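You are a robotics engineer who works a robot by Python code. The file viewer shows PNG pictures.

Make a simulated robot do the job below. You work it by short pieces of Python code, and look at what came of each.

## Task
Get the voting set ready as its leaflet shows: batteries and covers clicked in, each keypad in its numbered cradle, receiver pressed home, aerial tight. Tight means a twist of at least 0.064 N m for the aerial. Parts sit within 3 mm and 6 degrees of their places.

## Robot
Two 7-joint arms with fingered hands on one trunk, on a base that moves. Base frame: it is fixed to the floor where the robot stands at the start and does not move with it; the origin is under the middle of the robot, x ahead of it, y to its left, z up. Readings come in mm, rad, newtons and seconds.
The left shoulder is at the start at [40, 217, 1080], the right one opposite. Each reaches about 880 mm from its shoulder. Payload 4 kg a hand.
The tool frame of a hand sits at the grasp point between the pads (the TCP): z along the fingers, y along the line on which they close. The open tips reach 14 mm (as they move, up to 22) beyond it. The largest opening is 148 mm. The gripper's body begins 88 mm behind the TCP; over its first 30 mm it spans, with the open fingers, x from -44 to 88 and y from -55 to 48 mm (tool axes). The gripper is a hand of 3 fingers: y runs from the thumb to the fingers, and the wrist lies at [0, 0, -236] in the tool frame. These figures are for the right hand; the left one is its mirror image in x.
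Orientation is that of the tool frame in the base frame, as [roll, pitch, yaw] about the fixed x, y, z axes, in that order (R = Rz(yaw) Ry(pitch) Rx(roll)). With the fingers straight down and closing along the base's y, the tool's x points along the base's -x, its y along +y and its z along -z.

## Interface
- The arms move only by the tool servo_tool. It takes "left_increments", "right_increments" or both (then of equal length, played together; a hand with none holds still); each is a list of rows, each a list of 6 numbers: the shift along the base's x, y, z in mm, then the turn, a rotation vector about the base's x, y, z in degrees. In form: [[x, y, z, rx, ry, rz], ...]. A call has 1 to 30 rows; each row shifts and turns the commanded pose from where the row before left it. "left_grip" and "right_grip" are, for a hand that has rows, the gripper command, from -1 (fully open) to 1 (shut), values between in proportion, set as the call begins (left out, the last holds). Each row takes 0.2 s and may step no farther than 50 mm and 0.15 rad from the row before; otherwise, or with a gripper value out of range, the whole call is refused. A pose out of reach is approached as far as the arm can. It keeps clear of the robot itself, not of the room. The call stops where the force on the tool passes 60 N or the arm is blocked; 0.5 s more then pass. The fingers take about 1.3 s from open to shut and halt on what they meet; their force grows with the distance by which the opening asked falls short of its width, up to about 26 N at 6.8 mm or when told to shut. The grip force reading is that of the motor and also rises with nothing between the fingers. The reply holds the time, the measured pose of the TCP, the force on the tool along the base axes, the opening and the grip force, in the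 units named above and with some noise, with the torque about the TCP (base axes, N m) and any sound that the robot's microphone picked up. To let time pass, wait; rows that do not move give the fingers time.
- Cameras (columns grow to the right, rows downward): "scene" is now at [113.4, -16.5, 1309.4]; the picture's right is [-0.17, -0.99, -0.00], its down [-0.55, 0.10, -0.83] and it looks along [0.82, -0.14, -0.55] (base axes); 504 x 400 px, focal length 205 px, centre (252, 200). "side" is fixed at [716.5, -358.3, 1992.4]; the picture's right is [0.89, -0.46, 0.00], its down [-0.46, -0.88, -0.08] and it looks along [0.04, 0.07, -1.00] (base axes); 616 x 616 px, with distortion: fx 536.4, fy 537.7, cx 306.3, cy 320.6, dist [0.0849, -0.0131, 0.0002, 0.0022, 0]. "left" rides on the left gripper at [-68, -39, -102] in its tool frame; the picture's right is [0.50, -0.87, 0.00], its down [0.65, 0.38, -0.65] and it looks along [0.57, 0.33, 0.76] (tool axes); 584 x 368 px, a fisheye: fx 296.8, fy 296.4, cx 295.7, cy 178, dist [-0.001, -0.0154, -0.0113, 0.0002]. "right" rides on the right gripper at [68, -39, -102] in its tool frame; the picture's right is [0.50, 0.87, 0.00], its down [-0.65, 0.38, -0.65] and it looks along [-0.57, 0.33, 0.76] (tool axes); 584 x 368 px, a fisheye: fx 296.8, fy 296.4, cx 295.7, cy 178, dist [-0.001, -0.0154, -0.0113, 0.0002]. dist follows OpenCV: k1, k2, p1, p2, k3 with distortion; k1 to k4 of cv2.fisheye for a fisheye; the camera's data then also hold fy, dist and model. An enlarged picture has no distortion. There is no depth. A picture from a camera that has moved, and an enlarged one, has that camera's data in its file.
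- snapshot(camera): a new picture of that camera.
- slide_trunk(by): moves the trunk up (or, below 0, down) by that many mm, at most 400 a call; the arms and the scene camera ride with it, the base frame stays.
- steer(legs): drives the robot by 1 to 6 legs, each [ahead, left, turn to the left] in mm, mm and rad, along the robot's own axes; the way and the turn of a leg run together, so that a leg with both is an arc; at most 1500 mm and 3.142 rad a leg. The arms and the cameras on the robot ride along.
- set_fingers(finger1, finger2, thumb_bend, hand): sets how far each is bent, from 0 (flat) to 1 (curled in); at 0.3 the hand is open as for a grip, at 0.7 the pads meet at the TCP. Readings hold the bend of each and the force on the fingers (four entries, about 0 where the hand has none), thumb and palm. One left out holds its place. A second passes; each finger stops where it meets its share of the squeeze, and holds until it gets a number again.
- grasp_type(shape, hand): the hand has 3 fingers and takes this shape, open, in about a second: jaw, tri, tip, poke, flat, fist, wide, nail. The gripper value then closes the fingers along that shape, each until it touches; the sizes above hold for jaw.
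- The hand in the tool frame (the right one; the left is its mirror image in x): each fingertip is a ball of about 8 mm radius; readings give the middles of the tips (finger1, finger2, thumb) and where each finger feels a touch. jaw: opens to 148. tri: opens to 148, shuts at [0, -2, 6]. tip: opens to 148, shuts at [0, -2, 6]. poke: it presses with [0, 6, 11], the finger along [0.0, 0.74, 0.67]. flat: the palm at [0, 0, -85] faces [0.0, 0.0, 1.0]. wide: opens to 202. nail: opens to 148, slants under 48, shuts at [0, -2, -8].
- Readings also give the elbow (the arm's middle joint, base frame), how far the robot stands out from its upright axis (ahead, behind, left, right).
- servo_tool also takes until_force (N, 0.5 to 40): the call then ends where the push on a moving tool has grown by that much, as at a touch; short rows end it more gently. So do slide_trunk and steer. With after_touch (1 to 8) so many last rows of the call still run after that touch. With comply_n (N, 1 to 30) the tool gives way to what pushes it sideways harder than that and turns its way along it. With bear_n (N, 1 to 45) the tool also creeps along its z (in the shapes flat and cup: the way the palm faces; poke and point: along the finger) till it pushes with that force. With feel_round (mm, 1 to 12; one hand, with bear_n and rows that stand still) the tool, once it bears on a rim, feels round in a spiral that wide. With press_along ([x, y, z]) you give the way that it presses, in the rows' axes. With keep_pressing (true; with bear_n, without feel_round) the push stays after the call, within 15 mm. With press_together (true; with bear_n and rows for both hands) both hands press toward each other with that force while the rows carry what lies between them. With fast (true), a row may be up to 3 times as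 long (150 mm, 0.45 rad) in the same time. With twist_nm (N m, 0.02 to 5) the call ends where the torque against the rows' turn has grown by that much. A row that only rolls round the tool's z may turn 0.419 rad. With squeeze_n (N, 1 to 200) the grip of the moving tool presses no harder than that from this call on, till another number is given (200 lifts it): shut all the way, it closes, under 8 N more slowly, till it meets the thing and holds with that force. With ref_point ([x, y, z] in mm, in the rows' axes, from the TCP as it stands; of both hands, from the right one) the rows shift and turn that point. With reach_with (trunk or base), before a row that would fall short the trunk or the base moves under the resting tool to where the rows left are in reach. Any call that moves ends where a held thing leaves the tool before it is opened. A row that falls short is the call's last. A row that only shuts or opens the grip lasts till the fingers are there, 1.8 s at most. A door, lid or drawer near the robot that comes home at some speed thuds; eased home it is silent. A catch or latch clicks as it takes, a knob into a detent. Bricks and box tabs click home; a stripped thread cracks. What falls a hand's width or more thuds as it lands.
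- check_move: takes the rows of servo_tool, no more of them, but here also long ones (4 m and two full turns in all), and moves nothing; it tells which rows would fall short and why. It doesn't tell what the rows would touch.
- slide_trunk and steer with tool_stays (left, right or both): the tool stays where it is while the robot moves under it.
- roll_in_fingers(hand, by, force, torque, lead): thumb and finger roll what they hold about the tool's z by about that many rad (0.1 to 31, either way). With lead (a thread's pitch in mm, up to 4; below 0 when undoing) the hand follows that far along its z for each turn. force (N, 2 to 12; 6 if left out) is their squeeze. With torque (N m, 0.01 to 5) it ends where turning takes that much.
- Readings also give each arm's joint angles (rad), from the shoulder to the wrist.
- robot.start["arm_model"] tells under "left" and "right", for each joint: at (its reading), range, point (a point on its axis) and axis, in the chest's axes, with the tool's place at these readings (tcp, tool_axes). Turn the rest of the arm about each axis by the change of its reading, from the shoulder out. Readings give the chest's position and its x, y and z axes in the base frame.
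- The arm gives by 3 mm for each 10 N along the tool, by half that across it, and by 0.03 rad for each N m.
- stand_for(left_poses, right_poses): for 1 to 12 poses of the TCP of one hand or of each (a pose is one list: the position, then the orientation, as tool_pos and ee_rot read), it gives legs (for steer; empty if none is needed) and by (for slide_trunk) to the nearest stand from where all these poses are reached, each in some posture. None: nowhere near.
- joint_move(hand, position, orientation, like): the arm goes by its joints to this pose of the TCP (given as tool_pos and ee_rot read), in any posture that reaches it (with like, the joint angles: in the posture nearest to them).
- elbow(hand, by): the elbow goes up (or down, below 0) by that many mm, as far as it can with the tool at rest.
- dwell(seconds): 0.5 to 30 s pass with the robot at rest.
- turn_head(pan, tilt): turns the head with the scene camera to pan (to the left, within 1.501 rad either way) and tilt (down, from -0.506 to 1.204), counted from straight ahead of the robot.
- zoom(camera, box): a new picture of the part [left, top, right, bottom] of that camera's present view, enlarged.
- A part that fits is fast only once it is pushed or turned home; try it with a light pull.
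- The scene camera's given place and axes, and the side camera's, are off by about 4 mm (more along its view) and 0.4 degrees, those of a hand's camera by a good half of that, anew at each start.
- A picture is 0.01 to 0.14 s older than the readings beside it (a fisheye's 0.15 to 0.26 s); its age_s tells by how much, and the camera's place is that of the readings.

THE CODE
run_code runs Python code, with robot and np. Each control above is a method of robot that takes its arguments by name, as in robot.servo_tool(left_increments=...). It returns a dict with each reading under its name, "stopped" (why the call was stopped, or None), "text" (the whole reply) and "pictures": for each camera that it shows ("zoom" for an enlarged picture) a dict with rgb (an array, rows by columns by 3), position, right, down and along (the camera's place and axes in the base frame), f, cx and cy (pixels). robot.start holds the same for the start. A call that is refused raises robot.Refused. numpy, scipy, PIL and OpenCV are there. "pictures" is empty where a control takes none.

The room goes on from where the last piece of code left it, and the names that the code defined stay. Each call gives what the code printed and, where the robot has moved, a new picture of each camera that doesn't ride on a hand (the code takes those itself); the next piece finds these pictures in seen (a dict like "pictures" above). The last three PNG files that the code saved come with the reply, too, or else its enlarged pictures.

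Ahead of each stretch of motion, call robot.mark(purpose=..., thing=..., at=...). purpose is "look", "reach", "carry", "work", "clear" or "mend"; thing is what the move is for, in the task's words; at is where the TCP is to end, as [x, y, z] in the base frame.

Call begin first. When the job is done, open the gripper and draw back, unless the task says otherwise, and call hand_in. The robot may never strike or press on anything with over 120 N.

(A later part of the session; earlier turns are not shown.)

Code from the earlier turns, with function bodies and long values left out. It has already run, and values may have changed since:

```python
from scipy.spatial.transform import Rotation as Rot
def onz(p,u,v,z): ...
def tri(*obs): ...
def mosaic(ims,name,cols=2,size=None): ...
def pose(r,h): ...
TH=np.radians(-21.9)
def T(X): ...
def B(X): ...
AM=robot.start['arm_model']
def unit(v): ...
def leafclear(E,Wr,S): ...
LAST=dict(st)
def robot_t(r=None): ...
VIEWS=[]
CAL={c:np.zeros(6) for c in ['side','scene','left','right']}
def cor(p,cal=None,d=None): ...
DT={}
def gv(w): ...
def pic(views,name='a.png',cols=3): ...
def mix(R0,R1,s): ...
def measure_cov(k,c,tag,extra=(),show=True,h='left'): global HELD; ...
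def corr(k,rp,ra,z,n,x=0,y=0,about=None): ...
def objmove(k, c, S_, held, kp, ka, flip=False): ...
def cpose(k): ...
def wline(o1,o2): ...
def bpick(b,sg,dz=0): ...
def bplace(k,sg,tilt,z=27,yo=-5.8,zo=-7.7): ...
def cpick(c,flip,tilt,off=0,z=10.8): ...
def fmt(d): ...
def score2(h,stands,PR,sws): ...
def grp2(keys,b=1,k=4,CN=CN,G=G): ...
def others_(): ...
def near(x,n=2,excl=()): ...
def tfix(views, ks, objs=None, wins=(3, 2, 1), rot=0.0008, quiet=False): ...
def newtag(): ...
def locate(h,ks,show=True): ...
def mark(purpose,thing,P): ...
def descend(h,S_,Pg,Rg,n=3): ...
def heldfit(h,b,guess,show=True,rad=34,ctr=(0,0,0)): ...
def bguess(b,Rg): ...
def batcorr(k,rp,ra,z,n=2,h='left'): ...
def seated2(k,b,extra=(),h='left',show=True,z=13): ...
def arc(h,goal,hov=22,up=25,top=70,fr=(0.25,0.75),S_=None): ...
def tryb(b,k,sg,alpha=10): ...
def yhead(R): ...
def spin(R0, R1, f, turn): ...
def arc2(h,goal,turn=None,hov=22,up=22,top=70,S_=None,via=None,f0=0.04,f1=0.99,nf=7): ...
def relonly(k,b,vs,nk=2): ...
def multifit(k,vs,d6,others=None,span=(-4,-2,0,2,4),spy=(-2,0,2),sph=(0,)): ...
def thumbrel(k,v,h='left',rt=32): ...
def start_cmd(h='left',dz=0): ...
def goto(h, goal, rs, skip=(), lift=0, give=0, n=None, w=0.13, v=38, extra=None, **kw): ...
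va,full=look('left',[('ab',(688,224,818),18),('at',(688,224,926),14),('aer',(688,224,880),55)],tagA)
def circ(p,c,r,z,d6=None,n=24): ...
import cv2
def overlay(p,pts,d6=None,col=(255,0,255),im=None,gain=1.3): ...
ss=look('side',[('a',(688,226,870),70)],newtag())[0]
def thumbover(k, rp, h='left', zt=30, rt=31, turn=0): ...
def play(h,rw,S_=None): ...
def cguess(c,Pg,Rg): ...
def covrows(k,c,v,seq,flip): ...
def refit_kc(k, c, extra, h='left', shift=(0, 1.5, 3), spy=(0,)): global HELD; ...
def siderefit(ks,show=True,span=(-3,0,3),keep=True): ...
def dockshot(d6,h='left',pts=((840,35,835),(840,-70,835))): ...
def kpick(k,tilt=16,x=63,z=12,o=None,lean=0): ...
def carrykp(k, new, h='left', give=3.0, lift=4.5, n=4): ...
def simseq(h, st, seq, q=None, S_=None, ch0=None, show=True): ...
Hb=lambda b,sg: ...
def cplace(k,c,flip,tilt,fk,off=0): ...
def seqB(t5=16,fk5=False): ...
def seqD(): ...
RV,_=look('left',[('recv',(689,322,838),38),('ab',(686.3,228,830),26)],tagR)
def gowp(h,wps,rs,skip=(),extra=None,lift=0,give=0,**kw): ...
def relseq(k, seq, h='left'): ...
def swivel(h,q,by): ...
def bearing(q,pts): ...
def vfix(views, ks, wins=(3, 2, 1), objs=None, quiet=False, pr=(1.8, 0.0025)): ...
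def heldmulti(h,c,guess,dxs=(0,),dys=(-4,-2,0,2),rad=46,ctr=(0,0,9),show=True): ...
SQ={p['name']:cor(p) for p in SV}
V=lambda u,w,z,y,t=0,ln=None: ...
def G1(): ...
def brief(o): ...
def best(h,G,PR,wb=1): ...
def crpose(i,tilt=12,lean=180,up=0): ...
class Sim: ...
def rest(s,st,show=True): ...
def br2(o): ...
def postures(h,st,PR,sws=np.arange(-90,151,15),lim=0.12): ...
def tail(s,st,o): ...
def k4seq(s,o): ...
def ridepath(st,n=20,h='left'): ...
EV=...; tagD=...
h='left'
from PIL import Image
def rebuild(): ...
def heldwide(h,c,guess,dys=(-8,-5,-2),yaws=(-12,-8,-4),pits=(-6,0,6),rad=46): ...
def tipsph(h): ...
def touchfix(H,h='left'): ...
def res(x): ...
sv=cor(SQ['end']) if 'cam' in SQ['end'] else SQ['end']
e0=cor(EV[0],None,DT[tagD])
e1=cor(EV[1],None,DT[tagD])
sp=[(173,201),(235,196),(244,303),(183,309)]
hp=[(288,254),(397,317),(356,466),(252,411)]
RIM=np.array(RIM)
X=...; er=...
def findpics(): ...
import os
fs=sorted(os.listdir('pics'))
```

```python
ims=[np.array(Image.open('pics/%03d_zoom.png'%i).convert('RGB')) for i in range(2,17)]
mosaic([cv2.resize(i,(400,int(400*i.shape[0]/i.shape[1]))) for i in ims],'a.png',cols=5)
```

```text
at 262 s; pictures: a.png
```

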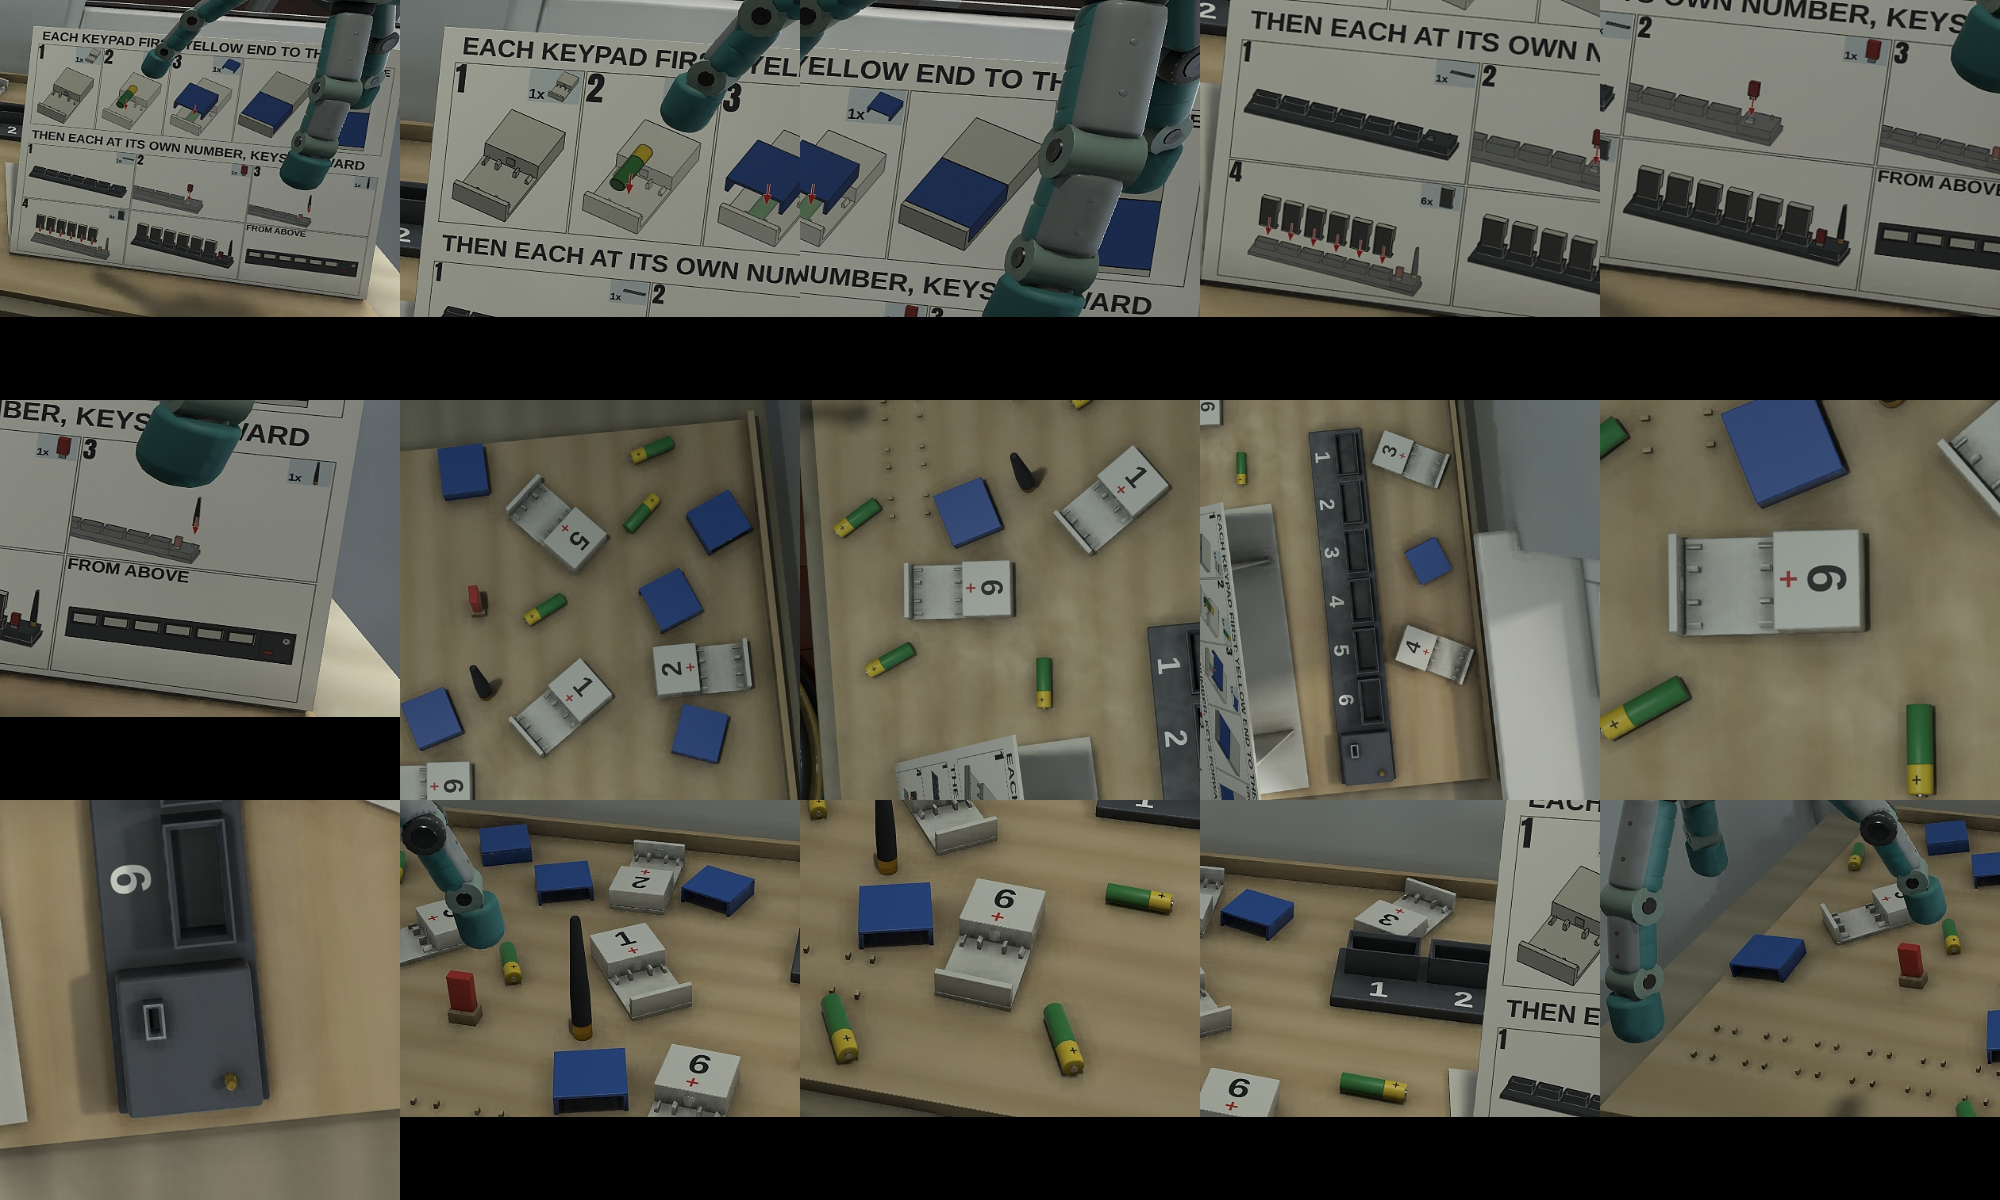

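```python
print(robot_t(), LAST['chest position'], LAST['left_joint angles'], AM['left'])
print({k:v for k,v in LAST.items() if k.startswith('right') or 'stands' in k})
```

```text
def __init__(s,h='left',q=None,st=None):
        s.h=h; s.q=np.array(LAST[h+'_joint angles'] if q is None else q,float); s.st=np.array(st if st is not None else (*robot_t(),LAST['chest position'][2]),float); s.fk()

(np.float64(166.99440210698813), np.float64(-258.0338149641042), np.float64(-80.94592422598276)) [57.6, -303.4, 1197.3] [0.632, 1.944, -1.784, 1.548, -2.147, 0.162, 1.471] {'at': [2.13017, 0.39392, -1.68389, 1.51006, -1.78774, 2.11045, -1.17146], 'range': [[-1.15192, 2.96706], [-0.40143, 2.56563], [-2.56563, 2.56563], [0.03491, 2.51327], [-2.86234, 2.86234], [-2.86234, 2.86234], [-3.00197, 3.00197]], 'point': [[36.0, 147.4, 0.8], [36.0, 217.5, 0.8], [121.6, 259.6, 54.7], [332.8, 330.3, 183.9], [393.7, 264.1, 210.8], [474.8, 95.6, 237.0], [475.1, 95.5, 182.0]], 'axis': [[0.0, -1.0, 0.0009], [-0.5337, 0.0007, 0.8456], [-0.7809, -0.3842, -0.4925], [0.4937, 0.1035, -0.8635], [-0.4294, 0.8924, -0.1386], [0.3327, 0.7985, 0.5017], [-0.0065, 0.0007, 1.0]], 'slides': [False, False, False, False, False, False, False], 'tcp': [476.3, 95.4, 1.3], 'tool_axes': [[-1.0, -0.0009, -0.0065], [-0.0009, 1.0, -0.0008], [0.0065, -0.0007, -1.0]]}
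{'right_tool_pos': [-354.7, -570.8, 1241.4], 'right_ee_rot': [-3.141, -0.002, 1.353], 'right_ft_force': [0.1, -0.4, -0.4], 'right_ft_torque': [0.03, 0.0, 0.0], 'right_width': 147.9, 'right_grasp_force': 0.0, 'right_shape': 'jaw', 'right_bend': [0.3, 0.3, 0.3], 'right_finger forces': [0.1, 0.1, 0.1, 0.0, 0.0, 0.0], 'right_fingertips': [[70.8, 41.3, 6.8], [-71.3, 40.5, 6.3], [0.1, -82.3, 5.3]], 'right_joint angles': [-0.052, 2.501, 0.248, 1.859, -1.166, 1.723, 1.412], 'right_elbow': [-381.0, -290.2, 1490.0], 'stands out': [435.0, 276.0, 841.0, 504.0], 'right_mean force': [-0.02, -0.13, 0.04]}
at 262 s; pictures: none, as the robot has not moved
```

```python
import time
def seq_ra(s,yr=180,yp=180,ya=180,yst=180,show=False,turns=(None,None,None,None)):
    o=[]
    o.append(s.go('rhov',V(686.1,327.8,890,yr),turn=turns[0],via=[(830,200,960)],show=show)); o.append(s.go('rpick',V(686.1,327.8,852,yr),show=show)); o.append(s.go('rup',V(700,327.8,890,yr),show=show))
    o.append(s.go('shov',V(813.7,-392.4,910,yp),turn=turns[1],via=[(800,230,930),(830,0,930)],show=show)); o.append(s.go('sock',V(813.7,-392.4,884,yp),show=show)); o.append(s.go('sup',V(815,-392.4,925,yp),show=show))
    o.append(s.go('ahov',V(686.3,228,945,ya),turn=turns[2],via=[(830,-20,950),(780,130,955)],show=show)); o.append(s.go('apick',V(686.3,228,868,ya),show=show)); o.append(s.go('aup',V(690,226,900,ya),show=show))
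    o.append(s.go('sthov',V(849.8,-428,925,yst),turn=turns[3],via=[(780,130,930),(860,-20,935)],show=show)); o.append(s.go('stud',V(849.8,-428,905,yst),show=show))
    return o
t0=time.time(); s=Sim(); s.go('up',V(945,-235,900,175,15),show=True); s.drive('drv',(166,-60,-83,1280),stay=False,show=True); o=seq_ra(s,show=True); print(time.time()-t0)
```

```text
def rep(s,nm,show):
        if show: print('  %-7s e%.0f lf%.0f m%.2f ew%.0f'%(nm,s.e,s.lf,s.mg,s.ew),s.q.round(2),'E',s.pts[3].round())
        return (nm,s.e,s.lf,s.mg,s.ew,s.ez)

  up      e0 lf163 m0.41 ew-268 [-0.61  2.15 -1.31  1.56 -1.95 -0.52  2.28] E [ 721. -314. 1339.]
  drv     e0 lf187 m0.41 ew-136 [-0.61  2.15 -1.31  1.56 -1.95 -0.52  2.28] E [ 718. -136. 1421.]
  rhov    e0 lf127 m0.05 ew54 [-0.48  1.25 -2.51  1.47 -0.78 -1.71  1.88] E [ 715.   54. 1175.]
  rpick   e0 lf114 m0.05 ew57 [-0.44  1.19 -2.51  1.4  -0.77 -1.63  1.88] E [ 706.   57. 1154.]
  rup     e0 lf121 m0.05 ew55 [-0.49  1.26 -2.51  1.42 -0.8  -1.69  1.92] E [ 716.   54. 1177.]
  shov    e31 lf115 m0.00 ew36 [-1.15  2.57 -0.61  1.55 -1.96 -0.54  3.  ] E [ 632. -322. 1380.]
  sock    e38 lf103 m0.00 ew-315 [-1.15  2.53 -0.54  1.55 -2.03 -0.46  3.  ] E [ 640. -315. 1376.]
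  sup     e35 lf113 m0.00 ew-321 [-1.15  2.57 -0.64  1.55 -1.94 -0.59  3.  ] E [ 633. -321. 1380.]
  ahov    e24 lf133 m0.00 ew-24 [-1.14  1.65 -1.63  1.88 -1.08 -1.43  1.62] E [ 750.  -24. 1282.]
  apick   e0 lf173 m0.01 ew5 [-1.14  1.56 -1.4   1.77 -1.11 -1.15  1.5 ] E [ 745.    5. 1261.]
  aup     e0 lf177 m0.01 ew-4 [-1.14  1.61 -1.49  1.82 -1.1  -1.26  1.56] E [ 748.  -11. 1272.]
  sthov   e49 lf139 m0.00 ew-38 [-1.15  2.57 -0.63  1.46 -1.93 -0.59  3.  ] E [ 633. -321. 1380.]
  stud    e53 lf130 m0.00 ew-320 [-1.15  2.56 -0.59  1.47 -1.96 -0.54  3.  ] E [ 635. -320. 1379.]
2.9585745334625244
at 262 s; pictures: none, as the robot has not moved
```

```python
np.set_printoptions(linewidth=200)
st=(166,-60,-83,1280)
for nm,G_ in [('rpick180',V(686.1,327.8,852,180)),('sock180',V(813.7,-392.4,884,180)),('apick',V(686.3,228,868,180)),('stud',V(849.8,-428,905,180)),('k4',kpick('k4',12)),('cr4',crpose(4))]:
    print(nm)
    for br,sw,wb,mg,q_,E,lf in postures(h,st,G_,lim=0.05):
        if wb==1: print('   br%d sw%d mg%.2f'%(br,sw,mg),q_.round(2),E.round(),round(lf))
```

```text
rpick180
   br0 sw75 mg0.23 [-0.93  1.3  -1.78  1.4   1.3   1.34 -2.18] [ 714.   77. 1208.] 164
   br0 sw90 mg0.17 [-0.51  1.22 -2.39  1.4   1.38  1.57 -2.23] [ 709.   60. 1165.] 123
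   br1 sw60 mg0.49 [ 1.7   1.87  2.08  1.4   1.2   1.11 -2.1 ] [ 709.  101. 1249.] 203
   br1 sw75 mg0.72 [ 2.22  1.85  1.36  1.4   1.3   1.34 -2.18] [ 714.   77. 1208.] 164
   br1 sw90 mg0.34 [ 2.63  1.92  0.75  1.4   1.38  1.57 -2.23] [ 709.   60. 1165.] 123
   br1 sw105 mg0.14 [ 2.82  2.05  0.35  1.4   1.45  1.8  -2.26] [ 694.   51. 1122.] 91
   br1 sw120 mg0.08 [ 2.88  2.19  0.08  1.4   1.52  2.03 -2.28] [ 670.   49. 1082.] 80
   br1 sw135 mg0.09 [ 2.88  2.33 -0.13  1.4   1.59  2.26 -2.29] [ 639.   55. 1047.] 88
   br1 sw150 mg0.09 [ 2.83  2.48 -0.32  1.4   1.67  2.46 -2.27] [ 604.   70. 1020.] 108
sock180
   br0 sw-90 mg0.62 [ 0.7   1.24 -0.88  1.25 -2.25  1.61  0.9 ] [ 735. -133. 1186.] 109
   br0 sw-75 mg0.89 [ 1.11  1.29 -1.5   1.25 -1.97  1.4   1.  ] [ 741. -144. 1225.] 120
   br0 sw-60 mg0.41 [ 1.55  1.26 -2.15  1.25 -1.69  1.19  1.06] [ 740. -164. 1262.] 123
   br0 sw45 mg0.22 [ 1.67  0.43  2.35  1.25  0.86  0.99 -0.28] [ 596. -369. 1294.] 104
   br0 sw60 mg0.40 [ 1.56  0.35  2.16  1.25  1.04  1.19 -0.41] [ 573. -384. 1262.] 93
   br0 sw75 mg0.59 [ 1.44  0.28  1.98  1.25  1.18  1.4  -0.5 ] [ 555. -390. 1225.] 81
apick
stud
   br0 sw-90 mg0.68 [ 1.02  1.15 -1.16  0.93 -2.18  1.64  0.71] [ 724. -185. 1200.] 122
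   br0 sw-75 mg0.72 [ 1.27  1.16 -1.63  0.93 -1.89  1.47  0.78] [ 727. -193. 1229.] 140
   br0 sw-60 mg0.47 [ 1.51  1.13 -2.09  0.93 -1.59  1.3   0.81] [ 725. -206. 1256.] 150
   br0 sw-45 mg0.08 [ 1.68  1.07 -2.48  0.93 -1.28  1.16  0.79] [ 719. -224. 1279.] 153
   br0 sw45 mg0.22 [ 1.63  0.51  2.35  0.93  0.65  1.16 -0.1 ] [ 619. -352. 1279.] 130
   br0 sw60 mg0.42 [ 1.54  0.44  2.15  0.93  0.86  1.31 -0.22] [ 604. -363. 1256.] 119
   br0 sw75 mg0.62 [ 1.44  0.4   1.95  0.93  1.04  1.47 -0.31] [ 591. -368. 1229.] 106
   br0 sw90 mg0.72 [ 1.34  0.37  1.75  0.93  1.2   1.64 -0.38] [ 584. -367. 1200.] 92
   br0 sw105 mg0.72 [ 1.23  0.36  1.55  0.93  1.35  1.81 -0.42] [ 580. -360. 1171.] 76
k4
   br0 sw-90 mg0.49 [-0.42  1.2   0.23  1.26 -2.37  1.33  0.44] [ 724.   -4. 1153.] 84
   br0 sw-75 mg0.67 [-0.48  1.33  0.06  1.26 -2.15  1.13  0.58] [ 737.  -14. 1192.] 117
   br0 sw-60 mg0.73 [-0.42  1.47 -0.22  1.26 -1.91  0.93  0.68] [ 747.  -34. 1227.] 139
   br0 sw-45 mg0.10 [ 1.6   1.52 -2.46  1.26 -1.66  0.72  0.74] [ 752.  -62. 1258.] 151
   br0 sw45 mg0.14 [ 1.57  0.78  2.43  1.26  1.28  0.72 -1.12] [ 685. -280. 1258.] 121
   br0 sw60 mg0.28 [ 1.44  0.69  2.29  1.26  1.42  0.93 -1.18] [ 666. -300. 1227.] 101
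   br0 sw75 mg0.42 [ 1.31  0.61  2.15  1.26  1.53  1.13 -1.2 ] [ 647. -311. 1192.] 75
cr4
   br0 sw-90 mg0.09 [-1.07  1.15  0.91  1.78 -2.51  1.65  0.85] [ 714.   75. 1202.] 124
   br0 sw-15 mg0.21 [ 2.76  1.09  2.27  1.78 -1.53  0.33  1.49] [ 728. -101. 1410.] 144
   br0 sw0 mg0.26 [ 2.5   0.98  2.3   1.78 -0.78  0.09  0.99] [ 715. -157. 1418.] 144
   br0 sw15 mg0.28 [ 2.28  0.86  2.28  1.78  1.25  0.21 -0.98] [ 698. -213. 1410.] 144
   br0 sw30 mg0.33 [ 2.08  0.75  2.23  1.78  1.43  0.47 -1.16] [ 678. -263. 1389.] 144
   br0 sw45 mg0.41 [ 1.9   0.64  2.16  1.78  1.48  0.74 -1.21] [ 657. -306. 1354.] 143
   br0 sw60 mg0.50 [ 1.71  0.55  2.07  1.78  1.5   1.   -1.24] [ 635. -337. 1310.] 137
   br0 sw75 mg0.60 [ 1.53  0.48  1.96  1.78  1.51  1.27 -1.26] [ 615. -355. 1258.] 123
   br0 sw90 mg0.72 [ 1.35  0.42  1.85  1.78  1.52  1.53 -1.27] [ 598. -358. 1202.] 99
   br0 sw105 mg0.78 [ 1.16  0.38  1.73  1.78  1.52  1.8  -1.29] [ 585. -346. 1146.] 70
   br1 sw-90 mg0.34 [ 2.08  1.99 -2.23  1.78 -2.51  1.65  0.85] [ 714.   75. 1202.] 124
   br1 sw-75 mg0.53 [ 1.67  1.9  -2.04  1.78 -2.3   1.39  1.04] [ 727.   63. 1258.] 143
   br1 sw-60 mg0.72 [ 1.09  1.84 -1.68  1.78 -2.11  1.12  1.21] [ 736.   38. 1310.] 144
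   br1 sw-45 mg0.70 [ 0.45  1.86 -1.26  1.78 -1.94  0.86  1.34] [ 739.    0. 1354.] 144
   br1 sw-30 mg0.62 [-0.04  1.94 -0.99  1.78 -1.76  0.59  1.45] [ 736.  -47. 1389.] 144
   br1 sw-15 mg0.52 [-0.39  2.05 -0.87  1.78 -1.53  0.33  1.49] [ 728. -101. 1410.] 144
   br1 sw0 mg0.40 [-0.65  2.17 -0.84  1.78 -0.78  0.09  0.99] [ 715. -157. 1418.] 144
   br1 sw15 mg0.28 [-0.86  2.28 -0.86  1.78  1.25  0.21 -0.98] [ 698. -213. 1410.] 144
   br1 sw30 mg0.09 [-1.06  2.39 -0.91  1.78  1.43  0.47 -1.16] [ 678. -263. 1389.] 144
at 262 s; pictures: none, as the robot has not moved
```

```python
_m=AM['left']; _A=np.array([unit(np.array(a_)) for a_ in _m['axis']]); _Pt=np.array(_m['point']); _at=np.array(_m['at']); _lim=np.array(_m['range']); _tcp=np.array(_m['tcp']); _TA=np.array(_m['tool_axes']).T
_u,_s,_vt=np.linalg.svd(_TA); _TA=_u@_vt
_K=np.array([[[0,-a_[2],a_[1]],[a_[2],0,-a_[0]],[-a_[1],a_[0],0]] for a_ in _A]); _K2=_K@_K
def bjac(q):
    N=len(q); R=np.tile(np.eye(3),(N,1,1)); t=np.zeros((N,3)); ps=np.empty((N,7,3)); ax=np.empty((N,7,3)); d=q-_at; sn=np.sin(d); cs=1-np.cos(d)
    for i in range(7):
        ps[:,i]=R@_Pt[i]+t; ax[:,i]=R@_A[i]; R=R@(np.eye(3)+sn[:,i,None,None]*_K[i]+cs[:,i,None,None]*_K2[i]); t=ps[:,i]-R@_Pt[i]
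    P=R@_tcp+t; J=np.concatenate([np.cross(ax,P[:,None]-ps)/300,ax],2).transpose(0,2,1); return P,R@_TA,J,ps
def bstand(st):
    a=np.radians(st[:,2])+TH; c,s=np.cos(a),np.sin(a); R=np.zeros((len(st),3,3)); R[:,0,0]=c; R[:,0,1]=-s; R[:,1,0]=s; R[:,1,1]=c; R[:,2,2]=1; return B(st[:,[0,1,3]]),R
def rerr(Rg,R):
    E=Rg@R.transpose(0,2,1); return 0.5*np.stack([E[:,2,1]-E[:,1,2],E[:,0,2]-E[:,2,0],E[:,1,0]-E[:,0,1]],1)
def brun(q,st,path,its=2):
    c,Rc_=bstand(st); Rt=Rc_.transpose(0,2,1); N=len(q); q=q.copy(); m=dict(e=np.zeros(N),lf=np.full(N,1e9),mg=np.full(N,9.),ez=np.full(N,1e9),ew=np.full(N,-1e9),tr=np.zeros(N),sp=np.zeros(N))
    for P,R in path:
        Pg=np.einsum('nij,nj->ni',Rt,P-c); Rg=Rt@R; q0=q.copy()
        for it in range(its+1):
            Pc,Rcu,J,pts=bjac(q); e=np.concatenate([(Pg-Pc)/300,rerr(Rg,Rcu)],1)
            if it==its: break
            wt=np.clip(np.minimum(q-_lim[:,0],_lim[:,1]-q)/0.4,0.02,1); Jw=J*wt[:,None]
            q=np.clip(q+wt*np.einsum('nij,ni->nj',Jw,np.linalg.solve(Jw@Jw.transpose(0,2,1)+1e-3*np.eye(6),e[...,None])[...,0]),_lim[:,0],_lim[:,1])
        X=T(c[:,None]+pts@Rt); m['e']=np.maximum(m['e'],np.linalg.norm(e[:,:3],axis=1)*300+np.degrees(np.linalg.norm(e[:,3:],axis=1)))
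        m['lf']=np.minimum(m['lf'],leafclear(X[:,3][:,None],X[:,5],X[:,1])[:,0]); m['mg']=np.minimum(m['mg'],np.minimum(q-_lim[:,0],_lim[:,1]-q).min(1)); m['ez']=np.minimum(m['ez'],X[:,3,2]); m['ew']=np.maximum(m['ew'],X[:,3,1])
        dq=np.abs(q-q0).max(1); m['tr']+=dq; m['sp']=np.maximum(m['sp'],dq)
    m['E']=X[:,3]; return q,m
def mkpath(S_,goal,via=(),turn=None,ds=22,da=5):
    P0,R0=S_; Pg,Rg=goal; tw=np.degrees(Rot.from_matrix(Rg@R0.T).as_rotvec()[2])
    if turn is not None: tw=tw+360*round((turn-tw)/360)
    Ps=np.array([P0]+[B(v) for v in via]+[Pg]); c=np.r_[0,np.cumsum(np.linalg.norm(np.diff(Ps,axis=0),axis=1)+1e-6)]; N=int(max(c[-1]/ds,abs(tw)/da,np.degrees(Rot.from_matrix(Rg@R0.T).magnitude())/da,2))
    return [(np.array([np.interp(f_*c[-1],c,Ps[:,i]) for i in range(3)]),spin(R0,Rg,f_,tw)) for f_ in np.arange(1,N+1)/N]
def okm(m,lf=85,mg=0.1): return (m['e']<4)&(m['lf']>lf)&(m['mg']>mg)&(m['ez']>1000)&(m['ew']<570)
# first move from the present pose
q0=np.array([LAST['left_joint angles']]); st0=np.array([[*robot_t(),LAST['chest position'][2]]]); S0_=pose(LAST,h)
for yw,tl in [(175,15),(190,25),(200,20),(215,15),(230,5),(180,0),(150,10)]:
  for pos in [(945,-235,900),(900,-200,930),(860,-160,940)]:
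    q_,m=brun(q0,st0,mkpath(S0_,V(*pos,yw,tl),ds=8,da=2)); print(yw,tl,pos,q_[0].round(2),m['E'][0].round(),'tr %.2f lf %.0f'%(m['tr'][0],m['lf'][0]))
```

```text
175 15 (945, -235, 900) [-0.62  2.15 -1.31  1.56 -1.94 -0.53  2.27] [ 722. -316. 1338.] tr 1.52 lf 143
175 15 (900, -200, 930) [-0.37  2.23 -1.5   1.77 -1.88 -0.45  2.03] [ 702. -284. 1384.] tr 1.17 lf 139
175 15 (860, -160, 940) [-0.12  2.27 -1.69  1.91 -1.86 -0.35  1.8 ] [ 685. -234. 1410.] tr 0.80 lf 137
190 25 (945, -235, 900) [ 0.51  2.07 -1.52  1.73 -2.    0.63  1.51] [ 708. -137. 1327.] tr 0.46 lf 136
190 25 (900, -200, 930) [ 0.58  2.23 -1.6   1.94 -2.12  0.62  1.6 ] [ 674. -102. 1364.] tr 0.46 lf 128
190 25 (860, -160, 940) [ 0.66  2.35 -1.73  2.08 -2.25  0.61  1.66] [ 641.  -68. 1381.] tr 0.55 lf 103
200 20 (945, -235, 900) [ 0.42  2.04 -1.44  1.63 -1.71  0.69  1.38] [ 714. -153. 1326.] tr 0.53 lf 137
200 20 (900, -200, 930) [ 0.47  2.2  -1.53  1.85 -1.79  0.64  1.49] [ 682. -124. 1369.] tr 0.51 lf 136
200 20 (860, -160, 940) [ 0.54  2.32 -1.66  2.   -1.92  0.58  1.59] [ 653.  -96. 1390.] tr 0.53 lf 123
215 15 (945, -235, 900) [ 0.42  2.   -1.39  1.51 -1.52  0.85  1.35] [ 720. -159. 1315.] tr 0.75 lf 137
215 15 (900, -200, 930) [ 0.47  2.17 -1.49  1.74 -1.56  0.77  1.44] [ 689. -130. 1361.] tr 0.64 lf 136
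215 15 (860, -160, 940) [ 0.53  2.29 -1.61  1.9  -1.62  0.69  1.51] [ 661. -103. 1385.] tr 0.67 lf 135
230 5 (945, -235, 900) [ 0.44  1.96 -1.42  1.32 -1.18  0.99  1.19] [ 725. -161. 1300.] tr 1.12 lf 138
230 5 (900, -200, 930) [ 0.5   2.14 -1.52  1.56 -1.19  0.9   1.26] [ 695. -128. 1348.] tr 0.99 lf 137
230 5 (860, -160, 940) [ 0.57  2.26 -1.64  1.73 -1.21  0.81  1.29] [ 666.  -98. 1373.] tr 0.95 lf 137
180 0 (945, -235, 900) [-0.9   2.1  -1.25  1.23 -2.04 -1.07  2.89] [ 734. -335. 1289.] tr 2.14 lf 144
180 0 (900, -200, 930) [-0.67  2.18 -1.45  1.49 -2.06 -0.96  2.69] [ 719. -325. 1339.] tr 1.90 lf 143
180 0 (860, -160, 940) [-0.52  2.2  -1.6   1.66 -2.05 -0.88  2.5 ] [ 711. -303. 1364.] tr 1.61 lf 140
150 10 (945, -235, 900) [-0.53  2.09 -1.35  1.43 -2.16 -0.71  2.12] [ 728. -291. 1330.] tr 1.27 lf 144
150 10 (900, -200, 930) [-0.33  2.19 -1.55  1.65 -2.12 -0.64  1.92] [ 708. -269. 1375.] tr 1.08 lf 141
150 10 (860, -160, 940) [-0.14  2.24 -1.72  1.79 -2.12 -0.57  1.74] [ 692. -234. 1400.] tr 0.90 lf 138
at 262 s; pictures: none, as the robot has not moved
```

```python
rng=np.random.default_rng(1); NS=700
ST=np.c_[np.full(NS,166.),rng.uniform(-160,120,NS),rng.uniform(-100,-60,NS),rng.uniform(1100,1330,NS)]
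def bfk(q,st):
    c,Rc_=bstand(st); P,R,J,pts=bjac(q); return c+np.einsum('nij,nj->ni',Rc_,P),Rc_@R
def bpath(P0,R0,goal,n=12):
    rv=Rot.from_matrix(goal[1]@R0.transpose(0,2,1)).as_rotvec(); return [(P0+(goal[0]-P0)*f_,Rot.from_rotvec(rv*f_).as_matrix()@R0) for f_ in np.arange(1,n+1)/n]
t0=time.time(); groups=[]
for yw,tl in [(205,18),(180,0)]:
    M1=V(880,-180,935,yw,tl); q1,m=brun(q0,st0,mkpath(S0_,M1,ds=8,da=2)); Q=np.repeat(q1,NS,0); P_,R_=bfk(Q,ST)
    for y2 in ([250,180,130] if tl else [180,130]):
        M2=V(810,170,950,y2,8 if tl else 0); q2,m2=brun(Q,ST,bpath(P_,R_,M2,14)); k_=okm(m2)
        groups.append(dict(S=M2,q=q2[k_],i=np.arange(NS)[k_],c=(m['tr'][0]+m2['tr'])[k_],h=[((yw,tl),y2)]*int(k_.sum()),mg=m2['mg'][k_],lf=m2['lf'][k_])); print(yw,tl,y2,k_.sum())
def stage(groups,opts,keep=900,lf=85,mg=0.1):
    # opts: list of (label, function S -> list of (goal,via,turn)); groups with equal last pose are merged
    out={}
    for g in groups:
        if not len(g['q']): continue
        for lab,key,fn in opts(g):
            S=g['S']; path=[]
            for goal,via,turn in fn: path+=mkpath(S,goal,via,turn); S=goal
            q_,m=brun(g['q'],ST[g['i']],path); k_=okm(m,lf,mg)
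            if not k_.any(): continue
            o=out.setdefault(key,dict(S=S,q=[],i=[],c=[],h=[],mg=[],lf=[],key=key))
            o['q'].append(q_[k_]); o['i'].append(g['i'][k_]); o['c'].append((g['c']+np.maximum(m['tr'],0.1*len(path)))[k_]); o['h']+=[g['h'][j]+(lab,) for j in np.where(k_)[0]]; o['mg'].append(np.minimum(g['mg'],m['mg'])[k_]); o['lf'].append(np.minimum(g['lf'],m['lf'])[k_])
    res=[]
    for key,o in out.items():
        for n_ in ('q','i','c','mg','lf'): o[n_]=np.concatenate(o[n_])
        od=np.argsort(o['c']-4*np.minimum(o['mg'],.35))[:keep]
        for n_ in ('q','i','c','mg','lf'): o[n_]=o[n_][od]
        o['h']=[o['h'][j] for j in od]; res.append(o)
    print([(o['key'],len(o['q']),len(set(o['i'])),round(float(o['c'].min()),1)) for o in res],'%.0fs'%(time.time()-t0)); return res
def turns(S,y): d=(y-yhead(S[1]))%360; return [t_ for t_ in (d,d-360) if abs(t_)<275]
g1=stage(groups,lambda g:[((y,round(t_)),y,[(V(686.1,327.8,885,y),[(720,300,925)],t_),(V(686.1,327.8,852,y),[],None),(V(695,322,890,y),[],None)]) for y in (0,180) for t_ in turns(g['S'],y)])
g2=stage(g1,lambda g:[(('s',g['key'],zz),g['key'],[(V(813.7,-392.4,905,g['key']),[(790,240,zz),(uu,0,zz),(uu-10,-340,zz-10)],0),(V(813.7,-392.4,884,g['key']),[],None),(V(818,-385,920,g['key']),[],None)]) for uu,zz in [(830,925)]])
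```

```text
205 18 250 446
205 18 180 353
205 18 130 319
180 0 180 511
180 0 130 508
[(0, 499, 219, 3.4), (180, 845, 298, 2.1)] 8s
[(0, 2, 1, 9.1), (180, 4, 4, 6.7)] 9s
at 262 s; pictures: none, as the robot has not moved
```

```python
for o in g2:
    for j in range(len(o['q'])): print(o['key'],ST[o['i'][j]].round(),o['q'][j].round(2),'c %.1f mg %.2f lf %.0f'%(o['c'][j],o['mg'][j],o['lf'][j]),o['h'][j])
for g in g1:
    y=g['key']; path=mkpath(g['S'],V(813.7,-392.4,890,y),[(790,240,925),(830,0,925),(820,-340,915)],0); q_,m=brun(g['q'],ST[g['i']],path)
    print(y,'err ok',(m['e']<4).sum(),'lf ok',(m['lf']>85).sum(),'mg ok',(m['mg']>.1).sum(),len(q_))
    near=(np.minimum(q_-_lim[:,0],_lim[:,1]-q_)<0.12); print(near.sum(0))
    for j in rng.choice(len(q_),14): print('  ',ST[g['i'][j]].round(),g['q'][j].round(1),'->',q_[j].round(1),'e%.0f lf%.0f mg%.2f'%(m['e'][j],m['lf'][j],m['mg'][j]),m['E'][j].round())
```

```text
0 [ 166.  -22.  -65. 1289.] [ 1.27  0.65 -1.36  0.7  -2.26  1.69 -2.49] c 9.1 mg 0.12 lf 85 ((205, 18), 180, (0, -180), ('s', 0, 925))
0 [ 166.  -22.  -65. 1289.] [ 1.28  0.65 -1.37  0.7  -2.25  1.68 -2.49] c 10.2 mg 0.12 lf 85 ((205, 18), 250, (0, -250), ('s', 0, 925))
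180 [ 166. -146.  -61. 1273.] [ 1.14  0.96 -1.23  1.26 -2.36  1.79  0.78] c 6.8 mg 0.18 lf 90 ((205, 18), 250, (180, -70), ('s', 180, 925))
180 [ 166. -114.  -64. 1278.] [ 1.15  0.96 -1.25  1.21 -2.32  1.76  0.8 ] c 6.8 mg 0.16 lf 95 ((205, 18), 250, (180, -70), ('s', 180, 925))
180 [ 166. -132.  -62. 1287.] [ 1.15  0.93 -1.28  1.21 -2.32  1.73  0.8 ] c 6.9 mg 0.14 lf 97 ((205, 18), 250, (180, -70), ('s', 180, 925))
180 [ 166.  -60.  -69. 1263.] [ 1.17  0.95 -1.21  1.11 -2.35  1.81  0.76] c 6.7 mg 0.11 lf 86 ((205, 18), 250, (180, -70), ('s', 180, 925))
0 err ok 26 lf ok 321 mg ok 51 499
[293 264   1 147 110   0 212]
   [ 166.  106.  -97. 1270.] [-0.4  1.4 -2.5  1.8 -0.9 -1.6 -1.4] -> [-1.2  2.3 -0.3  1.1 -2.9 -0.8  0.9] e47 lf125 mg0.00 [ 638. -204. 1337.]
   [ 166.   74.  -71. 1269.] [ 0.9  2.3 -2.2  2.  -1.7  0.4 -2.4] -> [ 1.3  0.4 -1.1  0.  -2.4  1.6 -2.7] e24 lf80 mg0.00 [ 600. -177. 1199.]
   [ 166.  -42.  -67. 1210.] [ 0.8  2.3 -2.2  1.8 -0.8  0.5  2.9] -> [-1.2  2.6 -0.3  1.2  0.3  0.8  3. ] e89 lf144 mg0.00 [ 683. -173. 1308.]
   [ 166.  -30.  -70. 1202.] [ 0.8  2.4 -2.2  1.8 -0.8  0.5  2.9] -> [-1.2  2.6 -0.4  1.2  0.3  0.9  3. ] e83 lf142 mg0.00 [ 676. -186. 1300.]
   [ 166.  -96.  -84. 1303.] [-0.6  1.1 -2.5  1.2 -0.7 -1.7 -1.1] -> [-1.2  2.3 -0.4  1.4 -2.9 -0.5  0.6] e15 lf119 mg0.00 [ 683. -312. 1376.]
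   [ 166.   43.  -64. 1311.] [ 0.7  2.  -2.1  1.9 -1.7  0.2 -2.2] -> [ 1.3  0.3 -1.2  0.  -2.3  1.5 -2.7] e33 lf85 mg0.00 [ 594. -173. 1217.]
   [ 166.   81.  -97. 1294.] [-0.5  1.3 -2.4  1.7 -0.8 -1.7 -1.3] -> [-1.2  2.2 -0.3  1.1 -2.9 -0.7  0.8] e47 lf127 mg0.00 [ 646. -223. 1356.]
   [ 166. -106.  -60. 1239.] [ 0.7  2.2 -2.2  1.6 -0.6  0.5  2.5] -> [-1.2  2.6 -0.2  1.4  0.3  0.6  3. ] e83 lf139 mg0.00 [ 693. -180. 1337.]
   [ 166.  -52.  -70. 1181.] [ 0.6  2.4 -2.3  1.8 -0.3  0.5  2.4] -> [-1.2  2.6 -0.4  1.2  0.2  1.   3. ] e81 lf138 mg0.00 [ 677. -207. 1279.]
   [ 166.   43.  -70. 1215.] [ 0.5  2.3 -2.1  2.  -0.5  0.2  2.8] -> [-1.2  2.6 -0.3  1.2  0.4  0.7  3. ] e109 lf143 mg0.00 [ 675. -115. 1313.]
   [ 166. -133.  -64. 1159.] [ 0.6  2.3 -2.2  1.5 -0.4  0.7  2.2] -> [-1.   2.6 -0.4  1.4  0.2  0.8  3. ] e74 lf138 mg0.00 [ 682. -221. 1296.]
   [ 166.  -26.  -67. 1191.] [ 0.5  2.3 -2.1  1.9 -0.4  0.4  2.5] -> [-1.2  2.6 -0.3  1.2  0.3  0.9  3. ] e97 lf144 mg0.00 [ 682. -161. 1289.]
   [ 166.   94.  -65. 1289.] [ 0.5  2.  -1.9  2.  -2.   0.2 -1.8] -> [ 1.3  0.2 -0.6  0.  -2.9  1.5 -2.7] e67 lf82 mg0.00 [ 591. -138. 1219.]
   [ 166.  -79.  -64. 1226.] [ 0.8  2.3 -2.2  1.7 -0.9  0.5  2.8] -> [-1.2  2.6 -0.2  1.3  0.3  0.7  3. ] e84 lf142 mg0.00 [ 688. -181. 1324.]
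180 err ok 138 lf ok 446 mg ok 172 845
[452 518   0 143  34   0 490]
   [ 166.  -57.  -70. 1307.] [-0.2  1.7 -2.2  1.6 -1.4 -0.9  1.5] -> [-1.2  2.6 -0.2  1.5 -2.2 -0.2  3. ] e73 lf116 mg0.00 [ 674. -217. 1405.]
   [ 166.   71.  -78. 1257.] [ 1.   2.4 -2.3  2.  -1.5  0.4  0.5] -> [ 1.3  0.6 -1.   0.2 -2.5  1.7  0.4] e5 lf79 mg0.12 [ 623. -190. 1185.]
   [ 166.  -26.  -67. 1191.] [ 0.   2.1 -2.1  1.9 -2.  -0.6  1.7] -> [-1.1  2.6 -0.2  1.6 -2.3 -0.3  3. ] e99 lf86 mg0.00 [ 676. -152. 1317.]
   [ 166. -111.  -77. 1294.] [-0.5  1.3 -2.4  1.3 -0.9 -1.6  1.9] -> [-1.2  2.6 -0.5  1.6 -2.1 -0.4  3. ] e36 lf113 mg0.00 [ 656. -325. 1392.]
   [ 166.  -87.  -65. 1141.] [-0.   2.1 -2.2  1.7 -2.  -0.9  1.8] -> [-0.9  2.6 -0.3  1.7 -2.3 -0.3  3. ] e98 lf83 mg0.00 [ 673. -166. 1307.]
   [ 166.  -24.  -65. 1263.] [ 0.9  2.3 -2.2  1.8 -1.2  0.4  0.1] -> [ 1.1  0.6 -0.9  0.7 -2.7  1.9  0.5] e0 lf65 mg0.21 [ 674. -151. 1150.]
   [ 166.   71.  -62. 1319.] [ 0.5  1.9 -1.9  2.  -2.   0.2  1.3] -> [ 1.3  0.2 -1.   0.  -2.5  1.4  0.5] e67 lf84 mg0.00 [ 584. -144. 1228.]
   [ 166.  -17.  -62. 1208.] [ 0.9  2.4 -2.   1.9 -1.4  0.7  0.2] -> [ 1.3  0.5 -1.   0.6 -2.7  2.   0.5] e0 lf45 mg0.15 [ 664. -156. 1131.]
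   [ 166.   94.  -65. 1289.] [ 0.3  2.  -1.8  2.  -2.2  0.1  1.6] -> [-1.2  2.6 -0.   1.3 -2.1 -0.3  3. ] e169 lf121 mg0.00 [ 682.  -29. 1387.]
   [ 166.   71.  -62. 1319.] [ 0.4  1.9 -1.9  2.  -2.1  0.2  1.4] -> [ 1.3  0.2 -0.8  0.  -2.7  1.4  0.5] e67 lf84 mg0.00 [ 586. -144. 1230.]
   [ 166.  -55.  -60. 1259.] [-0.1  2.  -1.9  1.8 -2.  -0.5  1.6] -> [-1.2  2.6 -0.1  1.5 -2.4 -0.2  3. ] e95 lf101 mg0.00 [ 691. -133. 1357.]
   [ 166. -123.  -61. 1186.] [-0.1  2.  -2.1  1.6 -2.  -0.9  1.8] -> [-1.   2.6 -0.2  1.7 -2.4 -0.3  3. ] e88 lf91 mg0.00 [ 684. -182. 1327.]
   [ 166.   94.  -76. 1171.] [ 0.   2.3 -2.   2.1 -2.  -0.4  1.7] -> [-1.1  2.6 -0.3  1.5 -2.1 -0.3  3. ] e117 lf70 mg0.00 [ 654. -107. 1292.]
   [ 166.  -42.  -73. 1309.] [-0.2  1.6 -2.2  1.6 -1.3 -1.   1.5] -> [-1.2  2.6 -0.3  1.5 -2.2 -0.3  3. ] e72 lf116 mg0.00 [ 665. -227. 1407.]
at 262 s; pictures: none, as the robot has not moved
```

```python
NS=900; ST=np.c_[np.full(NS,166.),rng.uniform(-280,40,NS),rng.uniform(-75,-28,NS),rng.uniform(1170,1330,NS)]
t0=time.time(); groups=[]
for yw,tl in [(205,18),(230,5)]:
    M1=V(880,-180,935,yw,tl); q1,m=brun(q0,st0,mkpath(S0_,M1,ds=8,da=2)); Q=np.repeat(q1,NS,0); P_,R_=bfk(Q,ST)
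    for y2 in [250,200]:
        M2=V(790,200,950,y2,5); q2,m2=brun(Q,ST,bpath(P_,R_,M2,16)); k_=okm(m2)
        groups.append(dict(S=M2,q=q2[k_],i=np.arange(NS)[k_],c=(m['tr'][0]+m2['tr'])[k_],h=[((yw,tl),y2)]*int(k_.sum()),mg=m2['mg'][k_],lf=m2['lf'][k_])); print(yw,tl,y2,k_.sum())
g1=stage(groups,lambda g:[((y,round(t_)),y,[(V(686.1,327.8,885,y),[(720,300,925)],t_),(V(686.1,327.8,852,y),[],None),(V(695,322,890,y),[],None)]) for y in (0,180) for t_ in turns(g['S'],y) if abs(t_)<190],keep=1500)
g2=stage(g1,lambda g:[(('s',g['key'],uu),g['key'],[(V(813.7,-392.4,905,g['key']),[(790,220,925),(uu,0,925),(uu,-200,925),(825,-360,915)],0),(V(813.7,-392.4,884,g['key']),[],None),(V(818,-385,920,g['key']),[],None)]) for uu in (830,900)])
def summ(gs,n=10):
    for o in gs:
        for j in range(min(n,len(o['q']))): print(o['key'],ST[o['i'][j]].round(),o['q'][j].round(2),'c %.1f mg %.2f lf %.0f'%(o['c'][j],o['mg'][j],o['lf'][j]),o['h'][j])
summ(g2)
```

```text
205 18 250 888
205 18 200 868
230 5 250 882
230 5 200 868
[(0, 1417, 425, 3.4), (180, 1500, 503, 2.0)] 9s
[(180, 20, 11, 6.3)] 17s
180 [ 166.  -85.  -54. 1312.] [ 1.22  0.52 -1.3   0.72 -2.35  1.69  0.61] c 6.3 mg 0.14 lf 85 ((205, 18), 200, (180, -20), ('s', 180, 830))
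180 [ 166. -223.  -39. 1327.] [ 1.21  0.5  -1.39  0.93 -2.32  1.66  0.6 ] c 7.1 mg 0.34 lf 87 ((205, 18), 200, (180, -20), ('s', 180, 830))
180 [ 166. -173.  -43. 1322.] [ 1.21  0.49 -1.36  0.85 -2.34  1.67  0.61] c 6.8 mg 0.24 lf 87 ((205, 18), 200, (180, -20), ('s', 180, 830))
180 [ 166. -223.  -39. 1327.] [ 1.21  0.5  -1.39  0.93 -2.33  1.66  0.6 ] c 7.3 mg 0.39 lf 87 ((230, 5), 200, (180, -20), ('s', 180, 830))
180 [ 166. -129.  -49. 1316.] [ 1.22  0.52 -1.34  0.81 -2.34  1.68  0.63] c 6.5 mg 0.16 lf 87 ((205, 18), 200, (180, -20), ('s', 180, 830))
180 [ 166.  -85.  -54. 1312.] [ 1.23  0.53 -1.33  0.72 -2.32  1.67  0.62] c 6.5 mg 0.14 lf 86 ((205, 18), 200, (180, -20), ('s', 180, 900))
180 [ 166. -223.  -39. 1327.] [ 1.22  0.5  -1.43  0.93 -2.29  1.64  0.61] c 7.3 mg 0.34 lf 89 ((205, 18), 200, (180, -20), ('s', 180, 900))
180 [ 166. -173.  -43. 1322.] [ 1.21  0.49 -1.35  0.85 -2.35  1.68  0.6 ] c 7.0 mg 0.25 lf 86 ((230, 5), 200, (180, -20), ('s', 180, 830))
180 [ 166. -173.  -43. 1322.] [ 1.23  0.49 -1.39  0.85 -2.31  1.66  0.62] c 7.0 mg 0.24 lf 88 ((205, 18), 200, (180, -20), ('s', 180, 900))
180 [ 166. -223.  -39. 1327.] [ 1.22  0.5  -1.42  0.93 -2.3   1.64  0.61] c 7.5 mg 0.39 lf 89 ((230, 5), 200, (180, -20), ('s', 180, 900))
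at 262 s; pictures: none, as the robot has not moved
```

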